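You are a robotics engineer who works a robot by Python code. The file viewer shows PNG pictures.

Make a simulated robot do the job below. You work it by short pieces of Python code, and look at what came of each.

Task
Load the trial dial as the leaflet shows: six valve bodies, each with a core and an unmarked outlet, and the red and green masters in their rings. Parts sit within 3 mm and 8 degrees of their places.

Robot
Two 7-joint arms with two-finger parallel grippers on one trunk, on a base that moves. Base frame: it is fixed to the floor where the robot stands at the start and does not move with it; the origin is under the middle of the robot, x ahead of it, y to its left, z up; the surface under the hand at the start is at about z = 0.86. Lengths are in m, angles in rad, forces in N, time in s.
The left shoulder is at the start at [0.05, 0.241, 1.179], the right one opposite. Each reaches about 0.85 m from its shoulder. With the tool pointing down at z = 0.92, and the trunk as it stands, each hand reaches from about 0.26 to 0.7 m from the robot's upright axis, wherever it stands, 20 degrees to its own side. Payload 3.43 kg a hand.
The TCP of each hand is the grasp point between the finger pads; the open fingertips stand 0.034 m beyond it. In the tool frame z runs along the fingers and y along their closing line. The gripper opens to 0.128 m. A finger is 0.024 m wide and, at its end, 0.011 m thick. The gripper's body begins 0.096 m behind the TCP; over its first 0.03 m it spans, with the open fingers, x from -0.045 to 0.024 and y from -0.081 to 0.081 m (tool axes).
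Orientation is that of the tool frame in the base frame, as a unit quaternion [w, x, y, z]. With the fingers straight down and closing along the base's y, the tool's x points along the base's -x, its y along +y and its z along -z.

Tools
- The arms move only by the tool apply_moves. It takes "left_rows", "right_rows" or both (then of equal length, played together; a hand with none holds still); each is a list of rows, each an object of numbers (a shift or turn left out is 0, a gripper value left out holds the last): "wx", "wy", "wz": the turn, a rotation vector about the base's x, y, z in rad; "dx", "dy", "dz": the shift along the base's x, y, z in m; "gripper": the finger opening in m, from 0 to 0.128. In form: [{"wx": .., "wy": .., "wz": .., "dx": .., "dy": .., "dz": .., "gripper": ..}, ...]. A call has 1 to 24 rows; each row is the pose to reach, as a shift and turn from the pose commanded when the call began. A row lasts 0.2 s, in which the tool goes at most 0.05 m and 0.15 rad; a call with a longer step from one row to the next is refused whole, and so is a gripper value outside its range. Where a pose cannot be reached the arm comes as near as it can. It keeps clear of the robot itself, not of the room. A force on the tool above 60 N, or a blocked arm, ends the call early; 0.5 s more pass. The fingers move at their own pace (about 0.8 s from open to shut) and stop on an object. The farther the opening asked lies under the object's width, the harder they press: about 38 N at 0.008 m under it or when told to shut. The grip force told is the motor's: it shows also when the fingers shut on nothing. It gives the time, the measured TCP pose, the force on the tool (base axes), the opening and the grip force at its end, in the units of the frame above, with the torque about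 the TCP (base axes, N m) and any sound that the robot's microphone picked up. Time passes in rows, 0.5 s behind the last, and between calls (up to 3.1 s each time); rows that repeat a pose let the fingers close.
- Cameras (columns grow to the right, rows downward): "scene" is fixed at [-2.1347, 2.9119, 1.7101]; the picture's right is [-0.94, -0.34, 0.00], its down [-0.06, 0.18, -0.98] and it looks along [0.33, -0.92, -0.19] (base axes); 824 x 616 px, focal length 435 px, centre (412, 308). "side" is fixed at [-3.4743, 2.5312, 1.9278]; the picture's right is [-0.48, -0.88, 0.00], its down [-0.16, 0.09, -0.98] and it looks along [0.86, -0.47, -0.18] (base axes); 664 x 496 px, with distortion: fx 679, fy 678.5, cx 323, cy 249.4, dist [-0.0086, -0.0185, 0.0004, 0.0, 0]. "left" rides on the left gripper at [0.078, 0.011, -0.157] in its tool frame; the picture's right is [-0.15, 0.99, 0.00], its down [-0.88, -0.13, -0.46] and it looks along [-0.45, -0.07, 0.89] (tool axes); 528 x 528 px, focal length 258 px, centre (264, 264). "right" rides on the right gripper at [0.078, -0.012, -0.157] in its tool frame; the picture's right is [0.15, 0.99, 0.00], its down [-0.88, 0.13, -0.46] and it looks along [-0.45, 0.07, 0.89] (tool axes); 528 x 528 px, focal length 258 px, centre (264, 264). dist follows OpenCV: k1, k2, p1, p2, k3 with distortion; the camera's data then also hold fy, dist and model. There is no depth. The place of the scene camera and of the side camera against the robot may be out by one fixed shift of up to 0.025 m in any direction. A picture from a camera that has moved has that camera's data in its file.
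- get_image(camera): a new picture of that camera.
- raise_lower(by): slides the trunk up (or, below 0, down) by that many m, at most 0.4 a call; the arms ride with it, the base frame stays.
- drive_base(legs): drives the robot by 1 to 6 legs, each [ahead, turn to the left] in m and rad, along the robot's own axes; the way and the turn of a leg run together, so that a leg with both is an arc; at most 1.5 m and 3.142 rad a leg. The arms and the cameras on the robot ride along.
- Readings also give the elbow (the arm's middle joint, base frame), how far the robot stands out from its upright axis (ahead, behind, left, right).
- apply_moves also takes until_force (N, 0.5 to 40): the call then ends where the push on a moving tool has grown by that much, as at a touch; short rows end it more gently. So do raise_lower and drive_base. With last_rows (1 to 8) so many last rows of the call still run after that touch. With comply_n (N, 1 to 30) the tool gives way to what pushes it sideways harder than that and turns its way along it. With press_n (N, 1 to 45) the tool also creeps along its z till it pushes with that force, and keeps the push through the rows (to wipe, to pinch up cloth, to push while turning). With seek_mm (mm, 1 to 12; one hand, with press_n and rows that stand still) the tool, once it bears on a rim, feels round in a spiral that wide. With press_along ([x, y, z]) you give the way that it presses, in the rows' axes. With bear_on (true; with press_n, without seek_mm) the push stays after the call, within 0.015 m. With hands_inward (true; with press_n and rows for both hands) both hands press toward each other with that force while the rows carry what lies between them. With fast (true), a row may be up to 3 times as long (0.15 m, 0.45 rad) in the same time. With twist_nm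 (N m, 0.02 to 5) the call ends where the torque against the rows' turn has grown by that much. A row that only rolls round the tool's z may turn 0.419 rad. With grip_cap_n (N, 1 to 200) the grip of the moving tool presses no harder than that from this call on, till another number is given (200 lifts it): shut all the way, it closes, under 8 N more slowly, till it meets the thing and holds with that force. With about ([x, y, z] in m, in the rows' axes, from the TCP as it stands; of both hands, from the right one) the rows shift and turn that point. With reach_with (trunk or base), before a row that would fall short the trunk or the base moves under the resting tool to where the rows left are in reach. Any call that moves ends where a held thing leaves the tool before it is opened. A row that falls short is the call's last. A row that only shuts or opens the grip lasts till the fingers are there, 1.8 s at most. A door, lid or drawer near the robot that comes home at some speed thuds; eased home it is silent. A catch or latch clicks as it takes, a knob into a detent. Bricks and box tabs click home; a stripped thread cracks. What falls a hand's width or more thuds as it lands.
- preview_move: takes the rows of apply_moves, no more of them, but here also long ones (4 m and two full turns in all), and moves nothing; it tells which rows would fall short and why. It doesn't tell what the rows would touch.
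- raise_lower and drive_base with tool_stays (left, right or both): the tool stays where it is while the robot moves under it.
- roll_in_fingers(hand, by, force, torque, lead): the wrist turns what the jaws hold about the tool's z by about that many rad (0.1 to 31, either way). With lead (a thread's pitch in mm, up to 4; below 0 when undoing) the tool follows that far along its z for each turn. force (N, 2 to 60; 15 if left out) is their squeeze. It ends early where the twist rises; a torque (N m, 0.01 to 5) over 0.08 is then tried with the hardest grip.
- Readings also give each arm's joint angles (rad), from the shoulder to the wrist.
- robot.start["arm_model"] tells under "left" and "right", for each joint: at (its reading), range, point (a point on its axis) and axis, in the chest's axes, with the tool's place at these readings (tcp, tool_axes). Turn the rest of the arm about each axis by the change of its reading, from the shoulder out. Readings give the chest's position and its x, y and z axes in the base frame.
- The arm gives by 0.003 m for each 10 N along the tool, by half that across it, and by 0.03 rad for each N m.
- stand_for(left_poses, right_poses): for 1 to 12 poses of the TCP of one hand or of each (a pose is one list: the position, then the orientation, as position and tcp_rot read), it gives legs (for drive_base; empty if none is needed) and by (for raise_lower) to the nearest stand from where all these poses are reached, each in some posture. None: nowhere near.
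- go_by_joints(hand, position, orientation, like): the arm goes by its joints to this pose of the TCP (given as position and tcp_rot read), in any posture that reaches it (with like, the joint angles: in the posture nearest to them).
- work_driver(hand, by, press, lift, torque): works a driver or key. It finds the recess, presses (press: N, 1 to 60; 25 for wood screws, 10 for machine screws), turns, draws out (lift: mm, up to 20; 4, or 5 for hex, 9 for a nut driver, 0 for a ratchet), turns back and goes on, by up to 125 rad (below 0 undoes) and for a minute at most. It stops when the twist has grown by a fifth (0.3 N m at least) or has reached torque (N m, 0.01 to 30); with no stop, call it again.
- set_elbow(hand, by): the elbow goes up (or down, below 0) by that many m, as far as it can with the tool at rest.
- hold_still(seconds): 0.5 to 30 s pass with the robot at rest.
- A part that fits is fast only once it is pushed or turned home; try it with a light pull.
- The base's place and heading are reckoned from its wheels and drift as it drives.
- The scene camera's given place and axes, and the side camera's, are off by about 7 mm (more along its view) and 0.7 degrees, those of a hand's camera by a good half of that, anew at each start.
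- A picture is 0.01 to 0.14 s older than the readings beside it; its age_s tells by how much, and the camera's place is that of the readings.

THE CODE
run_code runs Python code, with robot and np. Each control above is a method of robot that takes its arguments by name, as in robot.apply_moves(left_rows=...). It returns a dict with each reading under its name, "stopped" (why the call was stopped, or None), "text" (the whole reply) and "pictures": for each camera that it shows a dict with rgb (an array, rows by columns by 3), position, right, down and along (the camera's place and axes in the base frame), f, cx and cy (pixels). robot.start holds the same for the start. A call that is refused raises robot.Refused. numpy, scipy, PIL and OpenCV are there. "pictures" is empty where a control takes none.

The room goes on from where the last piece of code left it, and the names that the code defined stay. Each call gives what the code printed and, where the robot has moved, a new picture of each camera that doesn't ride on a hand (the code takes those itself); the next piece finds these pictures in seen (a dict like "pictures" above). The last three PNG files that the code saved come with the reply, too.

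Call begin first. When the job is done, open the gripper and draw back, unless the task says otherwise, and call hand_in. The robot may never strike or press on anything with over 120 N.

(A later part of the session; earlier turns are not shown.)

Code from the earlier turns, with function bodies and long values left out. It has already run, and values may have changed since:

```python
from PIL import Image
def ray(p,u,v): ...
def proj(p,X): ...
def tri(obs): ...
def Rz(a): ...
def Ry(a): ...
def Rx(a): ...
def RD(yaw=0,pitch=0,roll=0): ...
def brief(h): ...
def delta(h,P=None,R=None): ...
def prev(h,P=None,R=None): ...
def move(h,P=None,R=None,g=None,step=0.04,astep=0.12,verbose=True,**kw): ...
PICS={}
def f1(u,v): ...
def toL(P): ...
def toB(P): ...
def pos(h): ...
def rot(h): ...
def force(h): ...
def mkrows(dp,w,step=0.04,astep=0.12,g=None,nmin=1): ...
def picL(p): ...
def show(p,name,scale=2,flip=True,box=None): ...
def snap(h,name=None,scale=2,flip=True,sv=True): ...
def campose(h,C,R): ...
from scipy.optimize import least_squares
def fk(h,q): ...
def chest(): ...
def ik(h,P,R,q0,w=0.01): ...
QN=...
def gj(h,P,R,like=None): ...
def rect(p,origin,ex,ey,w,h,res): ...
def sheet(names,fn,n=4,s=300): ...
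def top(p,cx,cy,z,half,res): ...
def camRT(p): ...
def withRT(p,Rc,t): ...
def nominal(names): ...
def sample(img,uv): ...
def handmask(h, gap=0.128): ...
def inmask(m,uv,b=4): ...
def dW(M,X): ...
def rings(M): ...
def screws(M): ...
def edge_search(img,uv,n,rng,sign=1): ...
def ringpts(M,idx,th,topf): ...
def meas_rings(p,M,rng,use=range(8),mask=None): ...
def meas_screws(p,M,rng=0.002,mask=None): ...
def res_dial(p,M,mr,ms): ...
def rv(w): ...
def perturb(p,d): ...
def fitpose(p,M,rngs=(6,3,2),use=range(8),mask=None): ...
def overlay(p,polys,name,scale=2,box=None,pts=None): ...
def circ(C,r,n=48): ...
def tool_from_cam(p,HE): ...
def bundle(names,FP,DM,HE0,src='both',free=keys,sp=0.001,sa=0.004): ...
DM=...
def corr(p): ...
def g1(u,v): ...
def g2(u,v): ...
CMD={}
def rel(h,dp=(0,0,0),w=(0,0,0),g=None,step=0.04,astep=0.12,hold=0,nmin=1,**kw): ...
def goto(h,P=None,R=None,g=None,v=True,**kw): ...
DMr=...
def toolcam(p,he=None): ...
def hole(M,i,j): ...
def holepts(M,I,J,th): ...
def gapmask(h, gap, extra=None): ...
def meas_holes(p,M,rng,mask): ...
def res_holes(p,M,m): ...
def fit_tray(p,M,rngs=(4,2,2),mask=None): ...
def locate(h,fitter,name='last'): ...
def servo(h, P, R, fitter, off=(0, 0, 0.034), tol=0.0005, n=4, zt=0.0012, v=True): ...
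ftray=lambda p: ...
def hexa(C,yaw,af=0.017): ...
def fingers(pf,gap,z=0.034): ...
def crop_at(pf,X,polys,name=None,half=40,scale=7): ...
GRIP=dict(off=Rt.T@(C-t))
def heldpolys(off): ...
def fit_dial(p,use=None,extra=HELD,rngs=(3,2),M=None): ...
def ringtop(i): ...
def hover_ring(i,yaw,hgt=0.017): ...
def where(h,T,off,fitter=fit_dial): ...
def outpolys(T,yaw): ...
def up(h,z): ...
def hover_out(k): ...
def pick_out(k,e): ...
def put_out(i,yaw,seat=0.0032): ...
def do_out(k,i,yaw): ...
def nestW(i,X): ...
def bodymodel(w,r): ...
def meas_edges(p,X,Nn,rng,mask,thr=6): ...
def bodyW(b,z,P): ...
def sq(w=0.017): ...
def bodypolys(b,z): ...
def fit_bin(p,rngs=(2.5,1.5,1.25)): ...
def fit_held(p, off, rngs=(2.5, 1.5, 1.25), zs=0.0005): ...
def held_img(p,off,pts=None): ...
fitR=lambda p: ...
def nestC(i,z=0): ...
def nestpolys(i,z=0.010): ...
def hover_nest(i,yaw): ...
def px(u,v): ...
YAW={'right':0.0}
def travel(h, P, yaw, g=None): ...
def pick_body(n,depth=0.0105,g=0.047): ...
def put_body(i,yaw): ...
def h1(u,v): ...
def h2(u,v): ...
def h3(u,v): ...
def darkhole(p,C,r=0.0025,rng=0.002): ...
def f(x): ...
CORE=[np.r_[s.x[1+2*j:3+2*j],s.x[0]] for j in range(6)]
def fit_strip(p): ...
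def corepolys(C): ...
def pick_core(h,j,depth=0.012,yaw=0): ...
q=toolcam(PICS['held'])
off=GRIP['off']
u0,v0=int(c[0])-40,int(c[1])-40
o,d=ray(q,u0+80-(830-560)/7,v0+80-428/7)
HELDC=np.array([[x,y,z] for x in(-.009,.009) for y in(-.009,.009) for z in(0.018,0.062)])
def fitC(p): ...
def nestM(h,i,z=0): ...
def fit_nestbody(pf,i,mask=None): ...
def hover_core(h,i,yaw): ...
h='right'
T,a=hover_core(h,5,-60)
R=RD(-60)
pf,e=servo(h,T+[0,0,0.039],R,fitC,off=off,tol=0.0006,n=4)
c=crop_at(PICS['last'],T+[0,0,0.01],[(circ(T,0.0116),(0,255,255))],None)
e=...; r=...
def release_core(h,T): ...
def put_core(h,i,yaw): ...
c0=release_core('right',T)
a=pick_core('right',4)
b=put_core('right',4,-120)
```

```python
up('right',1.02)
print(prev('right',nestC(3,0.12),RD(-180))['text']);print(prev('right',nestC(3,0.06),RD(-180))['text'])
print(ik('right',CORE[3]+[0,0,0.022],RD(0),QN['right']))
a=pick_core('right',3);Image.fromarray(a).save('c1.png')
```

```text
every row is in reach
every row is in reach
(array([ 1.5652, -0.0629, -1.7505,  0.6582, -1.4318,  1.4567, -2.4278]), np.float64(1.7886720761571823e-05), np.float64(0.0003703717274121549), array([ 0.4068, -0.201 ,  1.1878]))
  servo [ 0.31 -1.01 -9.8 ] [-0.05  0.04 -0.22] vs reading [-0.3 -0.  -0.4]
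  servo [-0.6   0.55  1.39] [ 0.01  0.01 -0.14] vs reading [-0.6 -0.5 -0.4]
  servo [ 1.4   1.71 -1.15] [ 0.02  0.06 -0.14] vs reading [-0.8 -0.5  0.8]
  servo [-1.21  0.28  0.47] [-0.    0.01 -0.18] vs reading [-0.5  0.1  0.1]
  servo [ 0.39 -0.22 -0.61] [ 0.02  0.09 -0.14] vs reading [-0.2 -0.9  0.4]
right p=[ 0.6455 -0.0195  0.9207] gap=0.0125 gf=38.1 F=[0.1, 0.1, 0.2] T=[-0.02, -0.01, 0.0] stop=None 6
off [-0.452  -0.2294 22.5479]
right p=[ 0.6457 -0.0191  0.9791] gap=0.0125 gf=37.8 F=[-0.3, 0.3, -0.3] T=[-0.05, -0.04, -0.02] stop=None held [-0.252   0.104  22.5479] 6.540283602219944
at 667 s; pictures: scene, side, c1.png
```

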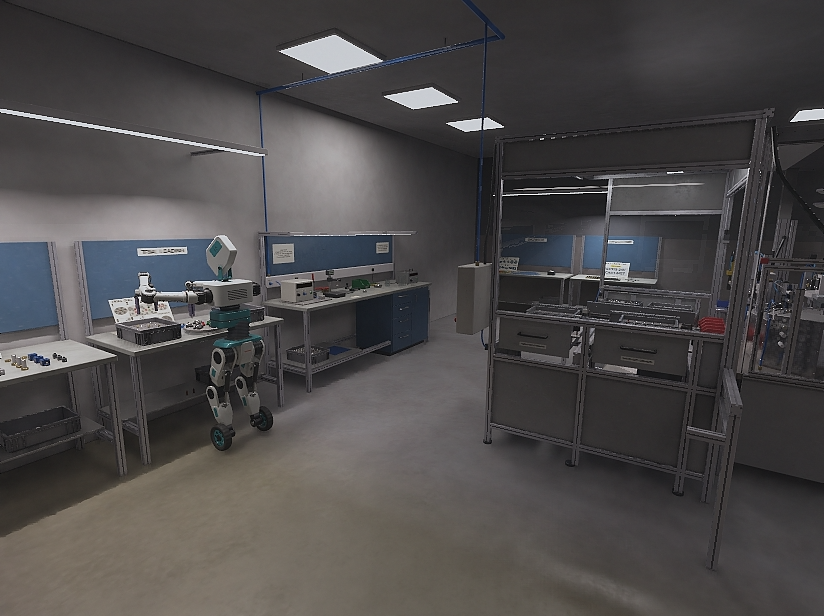

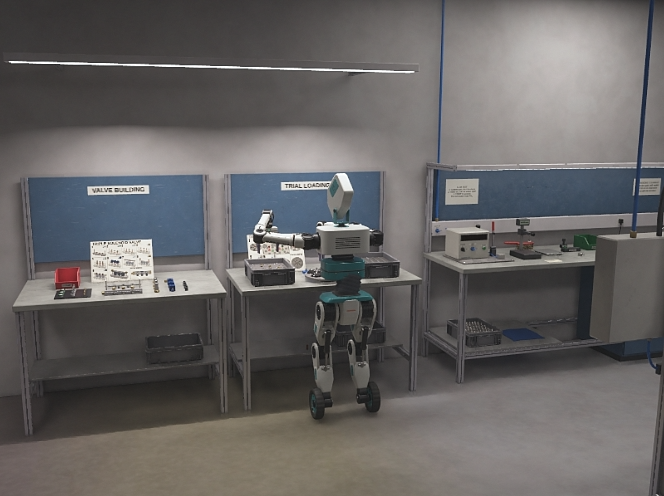

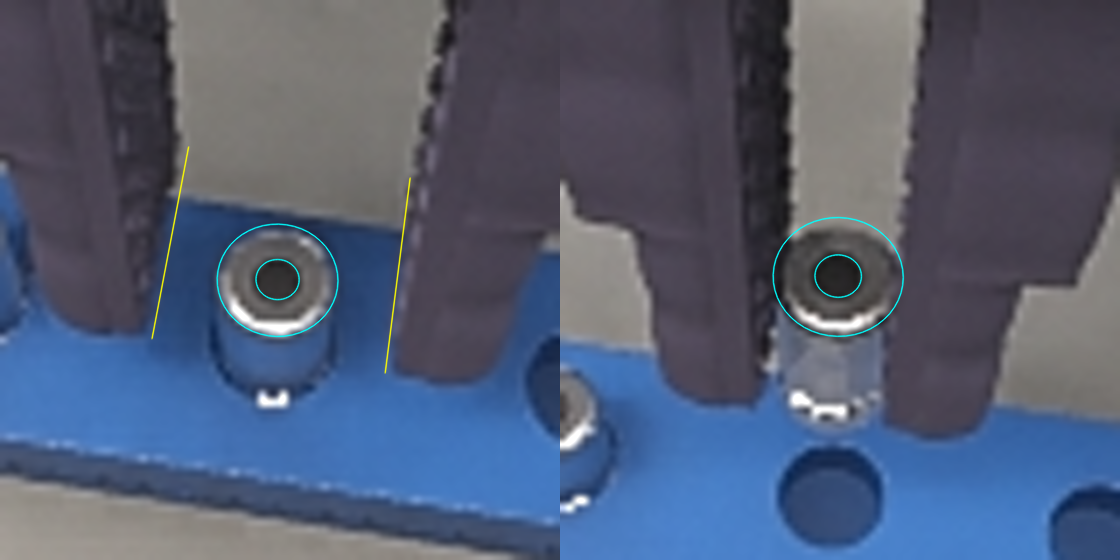

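```python
up('right',1.02);travel('right',[0.42,-0.02,1.02],-180)
b=put_core('right',3,-180);Image.fromarray(b).save('c1.png')
up('right',1.06);travel('right',[0.42,-0.05,1.08],-180);travel('right',[0.48,-0.33,1.1],-30,g=0.128)
```

```text
bore [-0.4014  1.1711  0.    ] -0.09100368157760386 32 (265, 7, 0.15)
held [-0.1854  0.0373 22.5479] 4.227099883927501
  servo [ -0.74   0.35 -16.86] [ 0.26  0.09 -0.08] vs reading [ 0.8 -1.1 -0.4]
  servo [1.27 0.5  0.1 ] [ 0.3   0.12 -0.03] vs reading [ 0.8 -0.9 -0. ]
  servo [-0.15  0.85 -0.59] [ 0.25  0.05 -0.1 ] vs reading [ 0.6 -0.2  0.2]
  servo [ 0.31  0.06 -0.66] [ 0.32  0.09 -0.08] vs reading [ 0.7 -0.3 -0.2]
  at [ 0.44 -1.07 22.63] F [-0.2 -0.3 -0.3] stop None
  at [ 0.36  0.08 16.06] F [-0.2  0.5  0.1] stop stopped in row 17 (right hand): the forc
  top off by [ 0.33  0.07 -0.  ] 4.581835861237351
at 696 s; pictures: scene, side, c1.png
```

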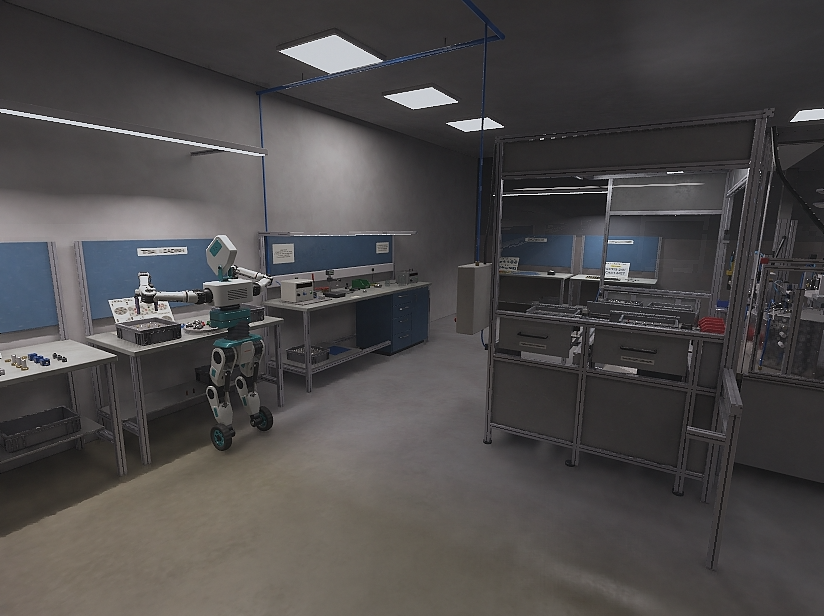

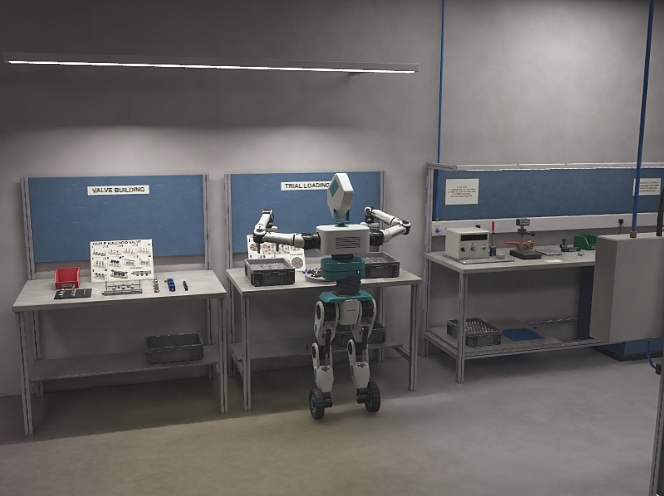

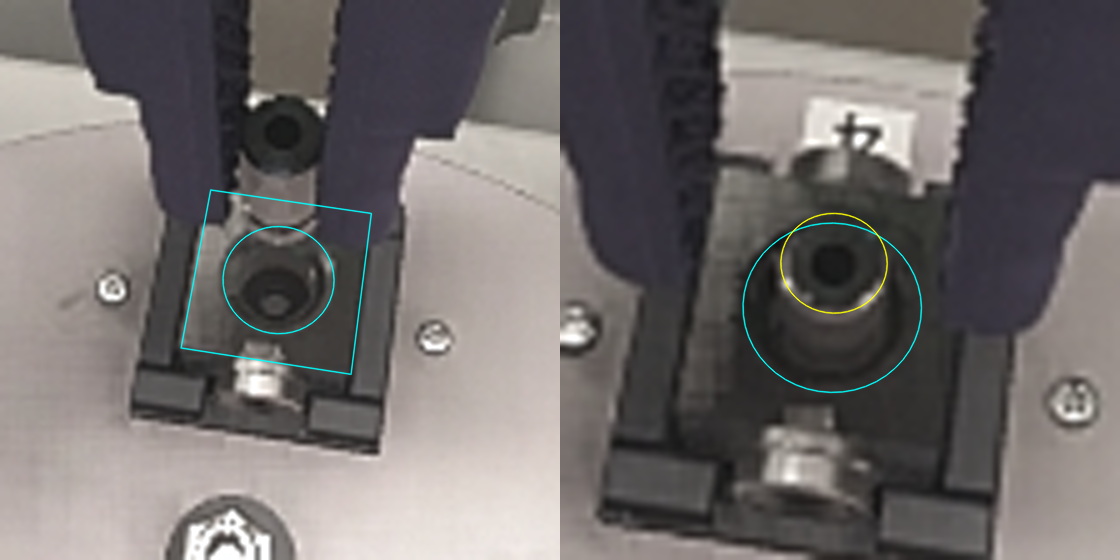

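```python
YAW['left']=10;CMD['left']=(pos('left'),rot('left'))
travel('left',[0.55,0.1,1.1],0,g=0.026)
a=pick_core('left',0);Image.fromarray(a).save('c1.png')
```

```text
servo [ 1.1   1.15 -8.49] [ 0.17 -0.02 -0.17] vs reading [ 0.  -0.7 -1.9]
  servo [-0.11  0.47  0.62] [ 0.13 -0.08 -0.11] vs reading [-0.2 -0.  -1.8]
  servo [-1.01  0.24 -1.18] [ 0.11 -0.08 -0.15] vs reading [-0.3 -0.4 -1.8]
  servo [-0.4  -0.72 -0.3 ] [ 0.14 -0.05 -0.15] vs reading [ 0.  -0.1 -1.8]
  servo [-0.11  0.77 -0.25] [ 0.12 -0.07 -0.14] vs reading [ 0.2 -0.2 -1.2]
  servo [ 0.42 -0.12 -0.06] [ 0.11 -0.06 -0.15] vs reading [ 0.9  0.1 -1.5]
left p=[0.6443 0.099  0.9218] gap=0.0124 gf=37.8 F=[0.6, 0.7, 0.6] T=[-0.01, 0.01, 0.02] stop=None 5
off [-0.3286 -0.6684 22.4825]
left p=[0.6441 0.0986 0.9787] gap=0.0124 gf=37.9 F=[0.6, 0.2, -0.1] T=[-0.02, -0.05, 0.04] stop=None held [-0.6619 -0.0684 22.4825] 5.675572546159395
at 710 s; pictures: scene, side, c1.png
```

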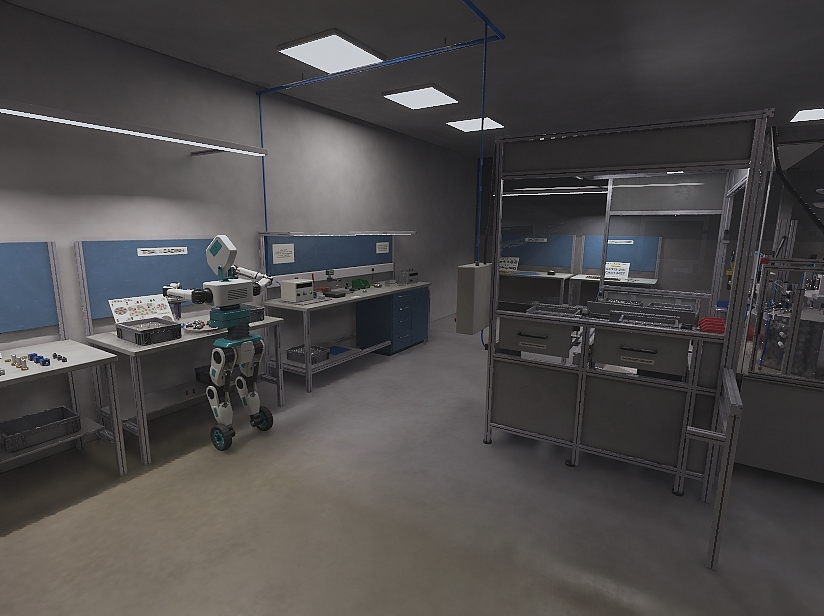

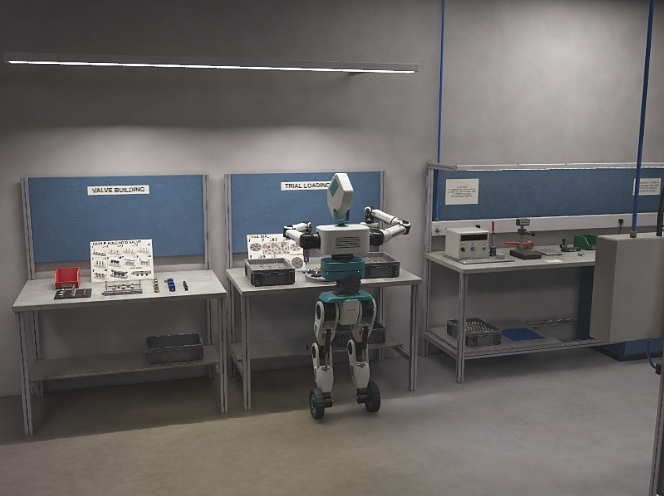

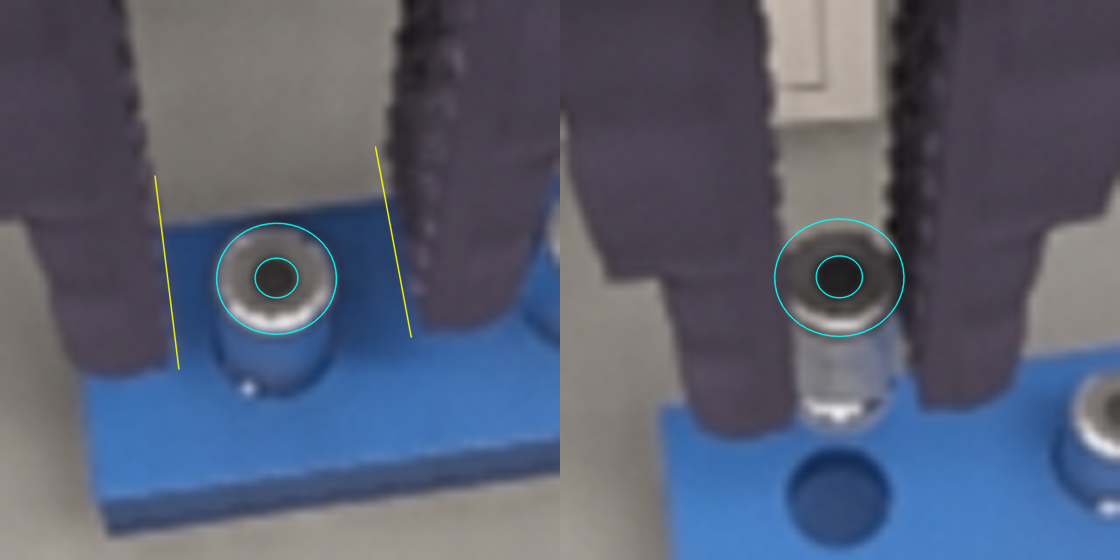

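```python
def put_core(h,i,yaw,seat=0.0183):
    T,a=hover_core(h,i,yaw);R=RD(yaw);off=GRIP['off']
    for attempt in range(4):
        pf,e=servo(h,T+[0,0,0.034],R,fitC,off=off,tol=0.0006,n=4);CMD[h]=(pf['t'],pf['Rt'])
        r=rel(h,np.r_[e[:2]*0.5,-0.0115+e[2]],step=0.00075,until_force=4);e=where(h,T,off,fitC)
        if e[2]<0.026:
            for k in range(2):
                r=rel(h,np.r_[-e[:2]*0.7,-(e[2]-0.012)],step=0.0006,until_force=4.5+2*k);e=where(h,T,off,fitC)
                if e[2]<seat: break
            if e[2]<seat: break
        print('not in; again');rel(h,[0,0,0.003])
    else: raise Exception('not seated')
    return np.hstack([a,release_core(h,T)])
b=put_core('left',2,120);Image.fromarray(b).save('c1.png')
```

```text
bore [-0.1135 -0.6261  0.    ] 0.6668444501889894 31 (260, 8, 0.19)
held [-0.5952 -0.4017 22.4825] 6.116306184688312
  servo [ -0.35  -0.39 -14.81] [ 0.15  0.04 -0.17] vs reading [ 1.  -0.3 -0.2]
  servo [ 0.04 -1.88 -0.22] [ 0.12  0.13 -0.17] vs reading [ 1.5 -0.4 -0.1]
  servo [-1.16 -0.17 -0.24] [ 0.06  0.06 -0.15] vs reading [0.7 0.4 0.4]
  servo [ 0.13  0.56 -0.07] [ 0.1   0.12 -0.16] vs reading [ 0.5 -0.   0.8]
  at [-0.83 -0.16 22.7 ] F [-0.7  0.6 -0.2] stop None
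  at [-0.68 -0.72 17.39] F [0.7 0.2 0.7] stop stopped in row 13 (left hand): the force
  top off by [-1.07 -0.13 -0.  ] 8.647855497402826
at 726 s; pictures: scene, side, c1.png
```

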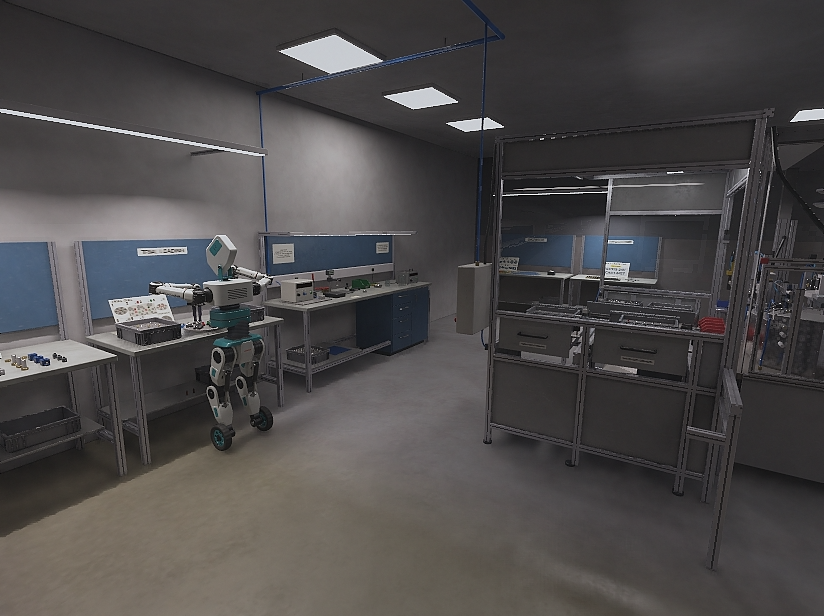

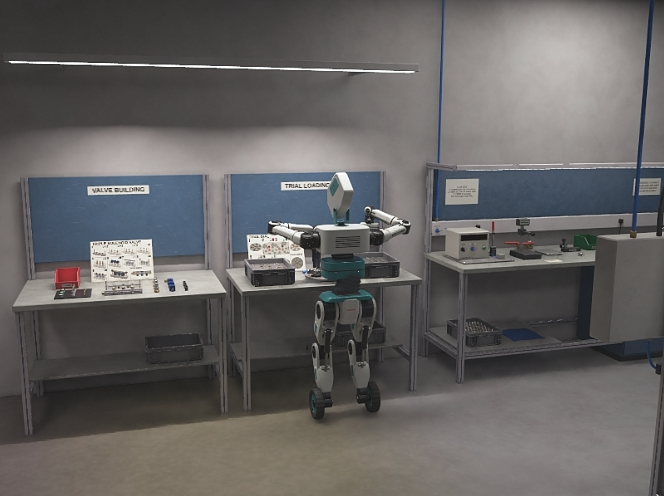

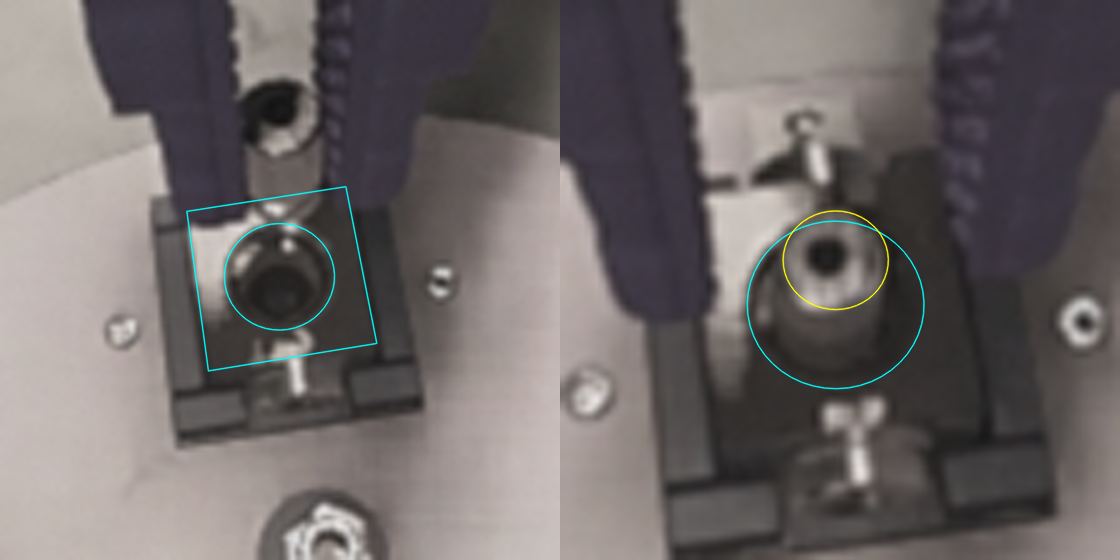

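```python
a=pick_core('left',1);b=put_core('left',1,60);Image.fromarray(np.hstack([a[:,560:],b])).save('c1.png')
```

```text
servo [-1.78  0.94 -8.03] [ 0.17  0.26 -0.21] vs reading [-0.3 -1.5 -0.4]
  servo [ 0.73  1.   -0.45] [ 0.21  0.35 -0.18] vs reading [-0.2 -0.2 -0.5]
  servo [ 0.48 -0.34  0.51] [-0.22  0.05  0.28] vs reading [ 0.6 -0.4 -1.7]
  servo [-0.47 -1.06 -0.82] [-0.34  0.12  0.34] vs reading [ 0.  -0.2 -1.7]
  servo [-0.32  0.06 -0.64] [ 0.4  -0.12 -0.24] vs reading [-0.1  0.5 -1.3]
left p=[0.6459 0.0585 0.922 ] gap=0.0124 gf=38.4 F=[0.4, 0.2, 0.8] T=[0.0, 0.02, -0.01] stop=None 4
off [ 0.6387 -0.2487 23.7017]
left p=[0.6436 0.0587 0.979 ] gap=0.0124 gf=37.7 F=[-0.1, 0.9, 0.0] T=[0.0, -0.03, 0.03] stop=None held [-0.3613 -0.2487 23.7017] 5.260803020832318
bore [ 0.5866 -0.2607  0.    ] 0.11615127059233998 35 (263, 7, 0.19)
held [ 1.8387  2.1513 23.7017] 4.233001145622007
Traceback (most recent call last):
  File "code77", line 2, in <module>
    a=pick_core('left',1);b=put_core('left',1,60);Image.fromarray(np.hstack([a[:,560:],b])).save('c1.png')
                            ~~~~~~~~^^^^^^^^^^^^^
  File "code76", line 3, in put_core
    T,a=hover_core(h,i,yaw);R=RD(yaw);off=GRIP['off']
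        ~~~~~~~~~~^^^^^^^^^
  File "code70", line 21, in hover_core
    if sc>2.5 and np.linalg.norm(o2-off)>0.001: raise Exception('moved in hand')
                                                ^^^^^^^^^^^^^^^^^^^^^^^^^^^^^^^^
Exception: moved in hand
at 744 s; pictures: scene, side
```

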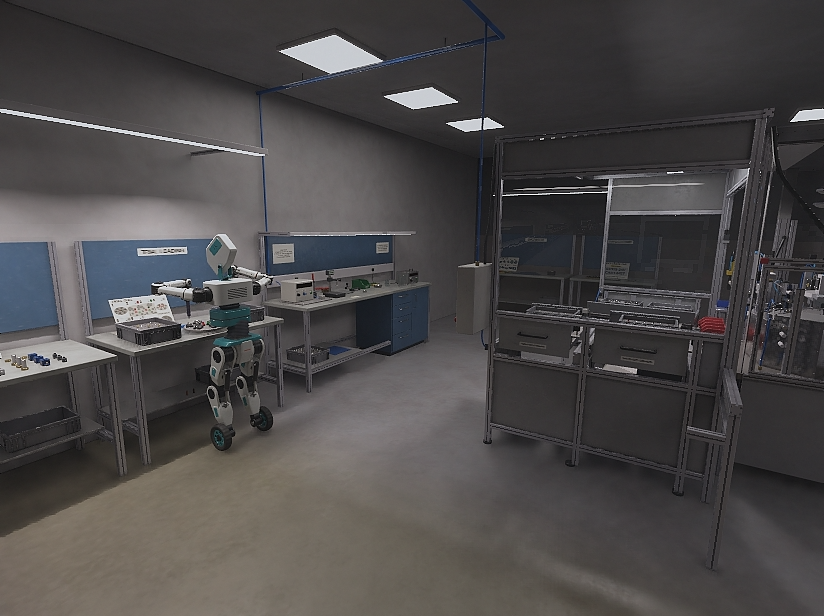

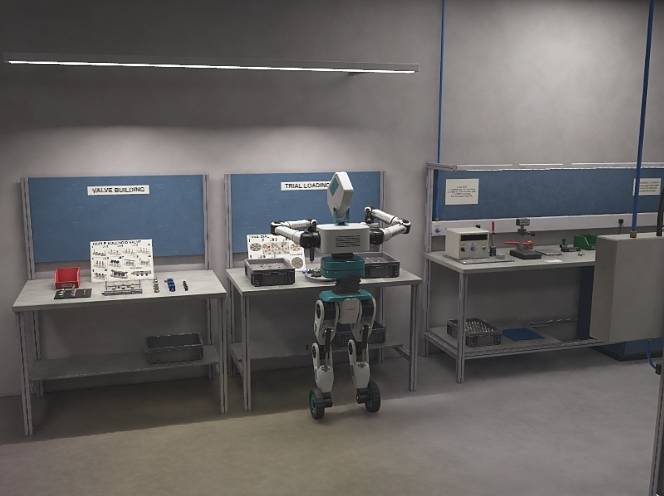

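```python
off=GRIP['off']
Image.fromarray(np.hstack([crop_at(toolcam(PICS[k]),off,corepolys(off),None,30,10) for k in('held','last')])).save('c1.png');print(brief('left'))
```

```text
left p=[0.4857 0.1008 1.02  ] gap=0.0124 gf=38.3 F=[-0.4, -0.8, 0.0] T=[-0.02, -0.04, -0.01] stop=None
at 744 s; pictures: c1.png
```

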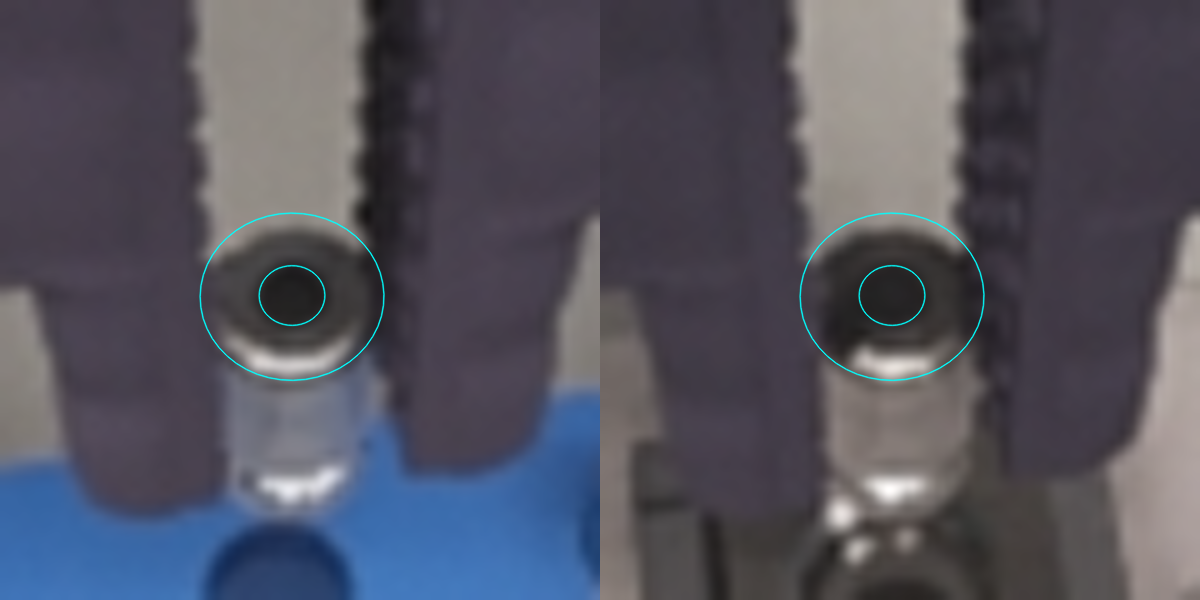

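```python
def hover_core(h,i,yaw):
    T=nestM(h,i,0.024);R=RD(yaw);off=GRIP['off']
    up(h,1.02);travel(h,[T[0],T[1],1.02],yaw)
    pf,t,Rt=locate(h,fitC);T2,b,n=fit_nestbody(pf,i);print('bore',(T2-T)*1000,b[2]-60*i,n,pf['q'])
    o2,sc=darkhole(toolcam(pf),off,rng=0.001);print('held',o2*1000,sc)
    if sc>2.5 and np.linalg.norm(o2-off)>0.001: raise Exception('moved in hand')
    a=crop_at(pf,T2,bodypolys(b,T2[2]),None,56,5)
    pf,e=servo(h,T2+[0,0,0.05],R,fitC,off=off,tol=0.0015,zt=0.002,n=2,v=False);CMD[h]=(pf['t'],pf['Rt'])
    return T2,a
b=put_core('left',1,60);Image.fromarray(b).save('c1.png')
```

```text
bore [ 0.7374 -0.2447  0.    ] -0.23129796635339517 35 (263, 7, 0.2)
held [-0.428  -0.2487 23.7017] 3.4189653961580717
  servo [  0.6    0.51 -15.47] [0.13 0.33 0.11] vs reading [ 0.1  0.  -0.2]
  servo [-0.8   0.9   0.95] [0.19 0.24 0.13] vs reading [1.3 0.4 0.3]
  servo [-0.22 -0.1   0.26] [0.25 0.31 0.11] vs reading [0.5 1.1 0.5]
  at [ 0.29  1.8  29.18] F [0.1 0.2 0.6] stop stopped in row 12 (left hand): the force
not in; again
  servo [-0.95 -2.13  2.09] [0.24 0.28 0.11] vs reading [ 0.7 -0.2 -0.5]
  servo [ 0.28  0.86 -0.97] [0.18 0.29 0.14] vs reading [ 0.3  0.7 -0.3]
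  servo [0.33 0.69 0.06] [0.21 0.27 0.12] vs reading [0.6 0.3 0.4]
  servo [-0.54  0.19  0.18] [0.22 0.3  0.11] vs reading [ 0.1 -0.2 -0.1]
  at [ 0.01  1.16 29.24] F [0.6 0.3 0.6] stop stopped in row 11 (left hand): the force
not in; again
  servo [0.4  0.32 1.82] [0.17 0.32 0.14] vs reading [ 0.5 -0.4 -0.5]
  servo [ 0.04 -1.19 -0.08] [0.21 0.31 0.11] vs reading [-0.3  0.7  0.2]
  servo [ 0.79 -0.69  0.08] [0.21 0.29 0.13] vs reading [-0.  -0.5 -0.8]
  servo [0.21 0.37 1.04] [0.15 0.28 0.15] vs reading [-0.1  0.1 -0.1]
  at [ 0.09 -0.18 23.06] F [-0.3  0.5  0.2] stop None
  at [ 0.05 -0.45 16.22] F [-0.4 -0.5 -0.1] stop stopped in row 16 (left hand): the force
  top off by [-0.33  0.6  -0.  ] 4.437085258031364
at 765 s; pictures: scene, side, c1.png
```

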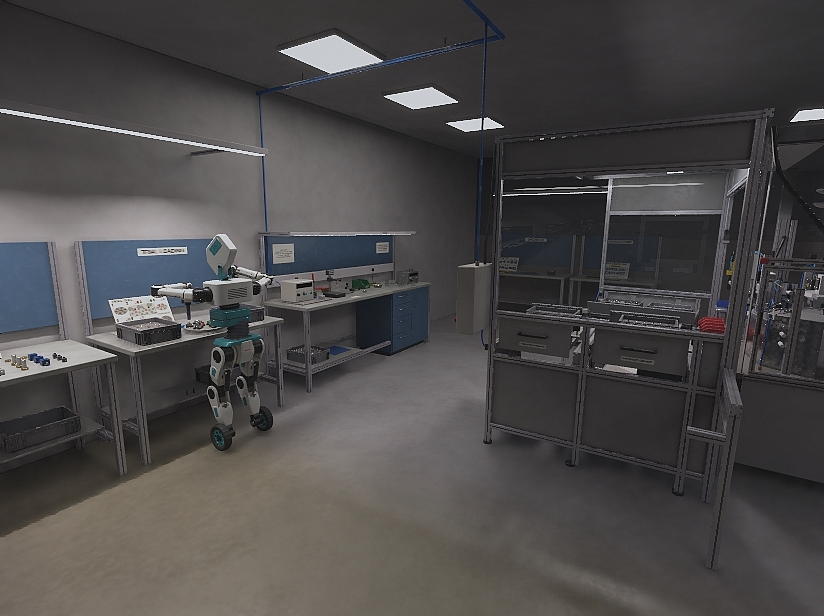

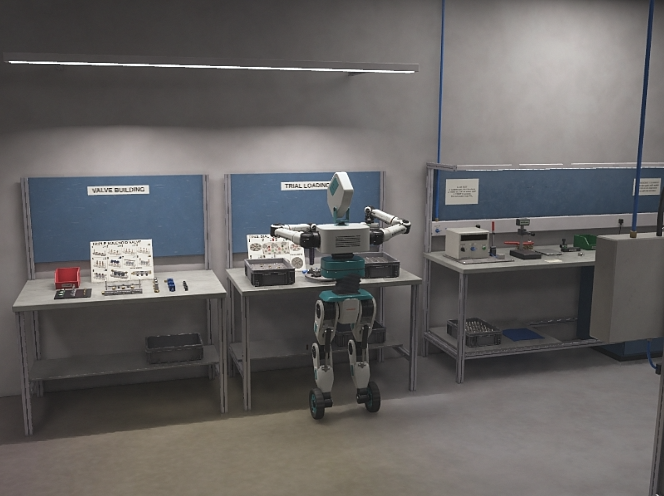

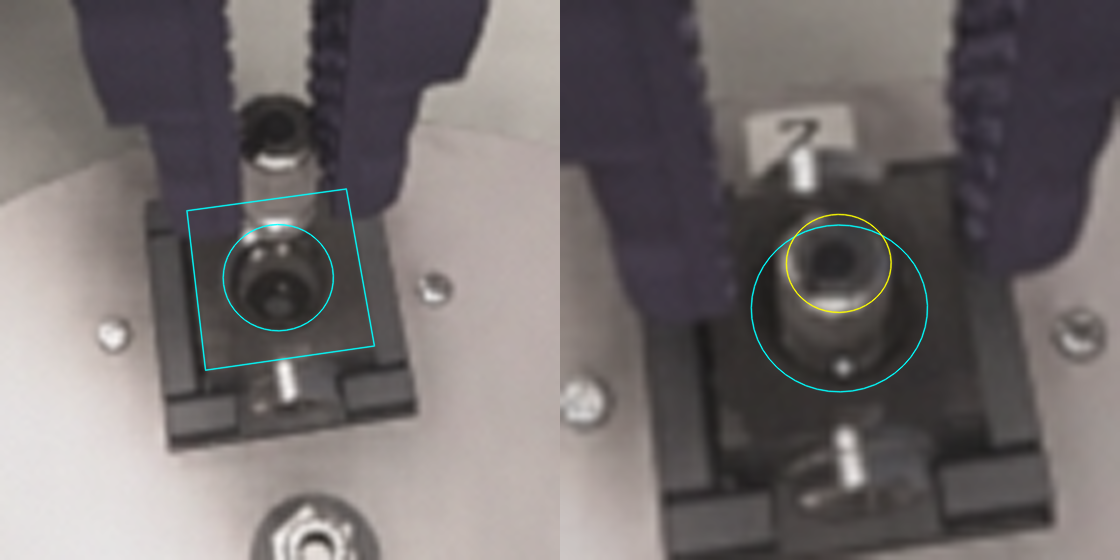

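```python
a=pick_core('left',2);b=put_core('left',0,0);Image.fromarray(np.hstack([a[:,560:],b])).save('c1.png')
```

```text
servo [ -0.43  -0.81 -10.12] [ 0.29  0.05 -0.33] vs reading [ 0.9 -0.4 -1.1]
  servo [ 0.97 -0.07  0.17] [-0.21 -0.24  0.22] vs reading [-0.3 -0.9 -0.7]
  servo [ 0.09  0.94 -0.49] [-0.21 -0.23  0.2 ] vs reading [ 0.7  0.3 -1.4]
  servo [-0.91 -0.03 -0.49] [-0.23 -0.25  0.07] vs reading [ 0.5 -0.4 -0.8]
  servo [-0.18 -0.54  0.4 ] [-0.2  -0.28  0.21] vs reading [ 0.3 -0.3 -0.7]
left p=[0.6462 0.0201 0.9196] gap=0.0124 gf=37.8 F=[-0.7, 1.2, -0.3] T=[0.01, 0.01, 0.0] stop=None 4
off [ 0.443  -0.5424 22.1579]
left p=[0.6457 0.02   0.9782] gap=0.0124 gf=37.8 F=[-0.6, -0.5, 0.1] T=[0.0, 0.01, -0.01] stop=None held [-0.4903 -0.0757 22.1579] 5.45326467866868
bore [-0.6618  0.5179  0.    ] -0.05822668092107129 42 (252, 7, 0.21)
held [-0.5236 -0.0424 22.1579] 5.121344303345133
  servo [  0.8   -1.   -16.07] [0.04 0.1  0.1 ] vs reading [ 0.8 -0.4  0.1]
  servo [-0.26  0.29 -0.47] [0.02 0.15 0.13] vs reading [ 0.7 -0.5  0.1]
  at [ 0.58 -2.05 28.09] F [-0.2  0.7  0.8] stop stopped in row 13 (left hand): the force
not in; again
  servo [-1.18  3.27  2.95] [0.15 0.1  0.18] vs reading [ 0.2  1.  -0.9]
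  servo [-0.52 -0.83  0.21] [0.11 0.06 0.11] vs reading [-0.5  0.7  0.6]
  servo [0.02 0.71 0.18] [0.11 0.12 0.17] vs reading [-0.4 -0.1  0.3]
  servo [ 0.5  -0.18 -0.65] [0.12 0.14 0.14] vs reading [-0.4 -0.3  0.7]
  at [-0.75 -0.53 22.25] F [ 0.2 -0.4 -0.4] stop None
  at [-0.32  0.72 16.3 ] F [0.1 0.3 0. ] stop stopped in row 15 (left hand): the force
  top off by [-0.33  0.87 -0.  ] 6.0498329381424725
at 795 s; pictures: scene, side, c1.png
```

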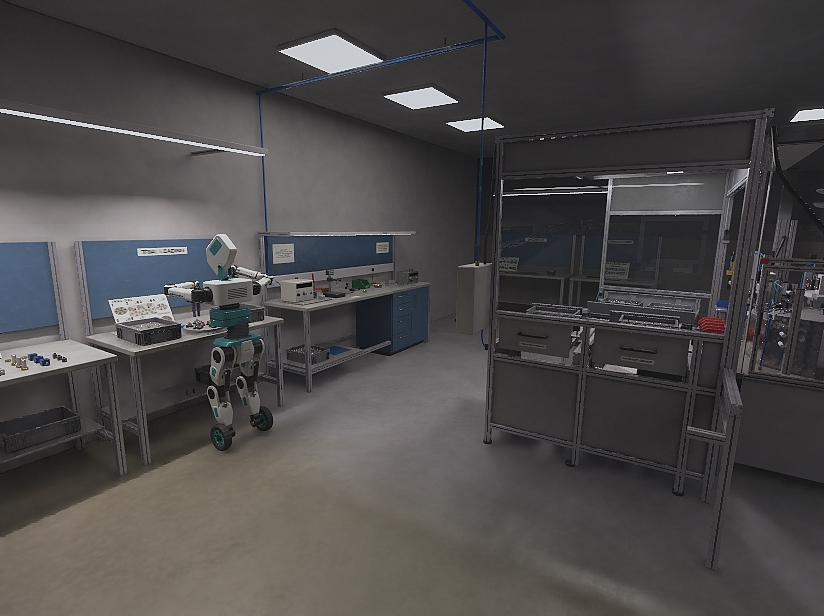

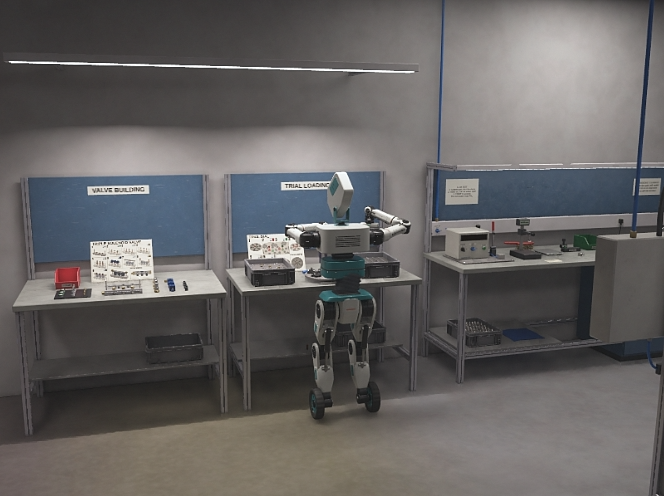

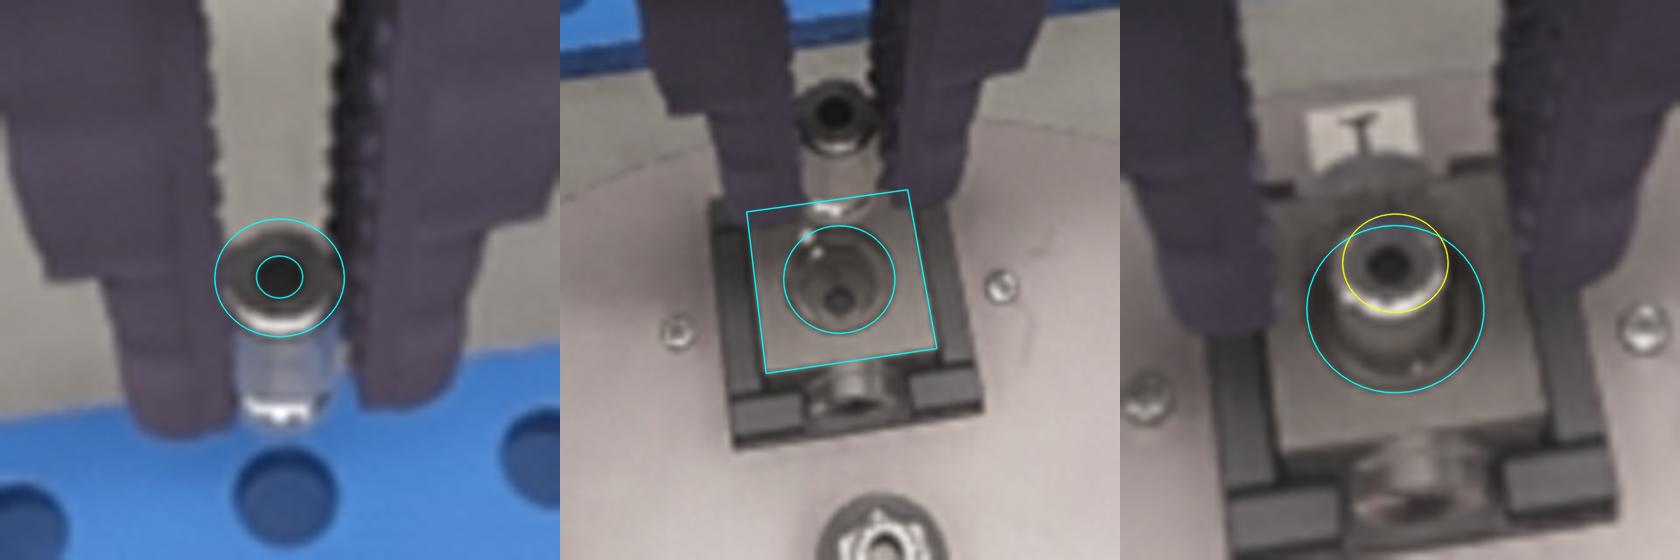

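```python
up('left',1.1);travel('left',[0.5,0.42,1.1],10,g=0.128);snap('left','trayend',sv=False)
FV=[]
travel('right',[0.48,-0.02,1.1],0)
for P,y,pt in(([0.48,0,1.05],0,0),([0.50,0,1.05],0,28),([0.43,-0.06,1.05],-90,0),([0.43,-0.09,1.05],-90,28),([0.39,0,1.05],-180,0),([0.38,0,1.05],-180,20)):
    travel('right',P,y)
    if pt: goto('right',P,RD(y,pt),v=False)
    FV.append(fit_dial(corr(snap('right')),extra=None,M=DMr))
    if pt: goto('right',P,RD(y,0),v=False)
travel('right',[0.45,-0.05,1.1],-180);travel('right',[0.48,-0.33,1.12],-20)
mk=gapmask('right',0.128)
def tri_hole(C,r):
    X=np.array(C)
    for it in range(2):
        obs=[]
        for p in FV:
            if inmask(mk,proj(p,circ(X,0.007))).all():
                c,s=darkhole(p,X,r=r,rng=0.0015)
                if s>4: obs.append((p,*proj(p,c)))
        if len(obs)<2: return None
        X,e=tri(obs)
    return np.round((X-C)*1000,1),len(obs),round(float(np.abs(e).max()),2)
for i in range(6): print('core',i+1,tri_hole(nestC(i,0.04),0.0025))
for i in range(8): print('outlet',i+1,tri_hole(rings(DMr)[i][0]+[0,0,0.031],0.003))
Image.fromarray(top(FV[0],0.4266,0,0.918,0.18,0.0003)).save('c1.png')
show(FV[1],'c2',3,True,(60,0,470,260));show(PICS['trayend'],'c3',2,True,(0,0,528,360))
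```

```text
core 1 (array([-1.1,  1.5,  0.4]), 5, 0.31)
core 2 (array([ 0.6,  0.6, -0.5]), 3, 0.12)
core 3 (array([-1.8, -0.3, -4.3]), 2, 1.13)
core 4 (array([-3. ,  0.9, -6.2]), 3, 0.52)
core 5 (array([-0.2,  0. ,  0. ]), 4, 0.19)
core 6 (array([ 0.3,  0.2, -0.2]), 5, 0.21)
outlet 1 (array([ 0. , -0.2, -1.1]), 6, 0.48)
outlet 2 (array([ 0.1,  0.4, -1.4]), 5, 0.22)
outlet 3 (array([ 0.7,  0.6, -1.5]), 5, 0.92)
outlet 4 (array([-0.8, -0.6, -2.6]), 5, 0.84)
outlet 5 (array([ 0.6, -0.3, -2. ]), 5, 0.54)
outlet 6 (array([ 0.1,  0.8, -1.2]), 6, 0.22)
outlet 7 (array([ 0.9, -0.1, -1.1]), 5, 0.32)
outlet 8 (array([-0.1,  1.1, -0.4]), 6, 0.21)
at 825 s; pictures: scene, side, c1.png, c2.png, c3.png
```

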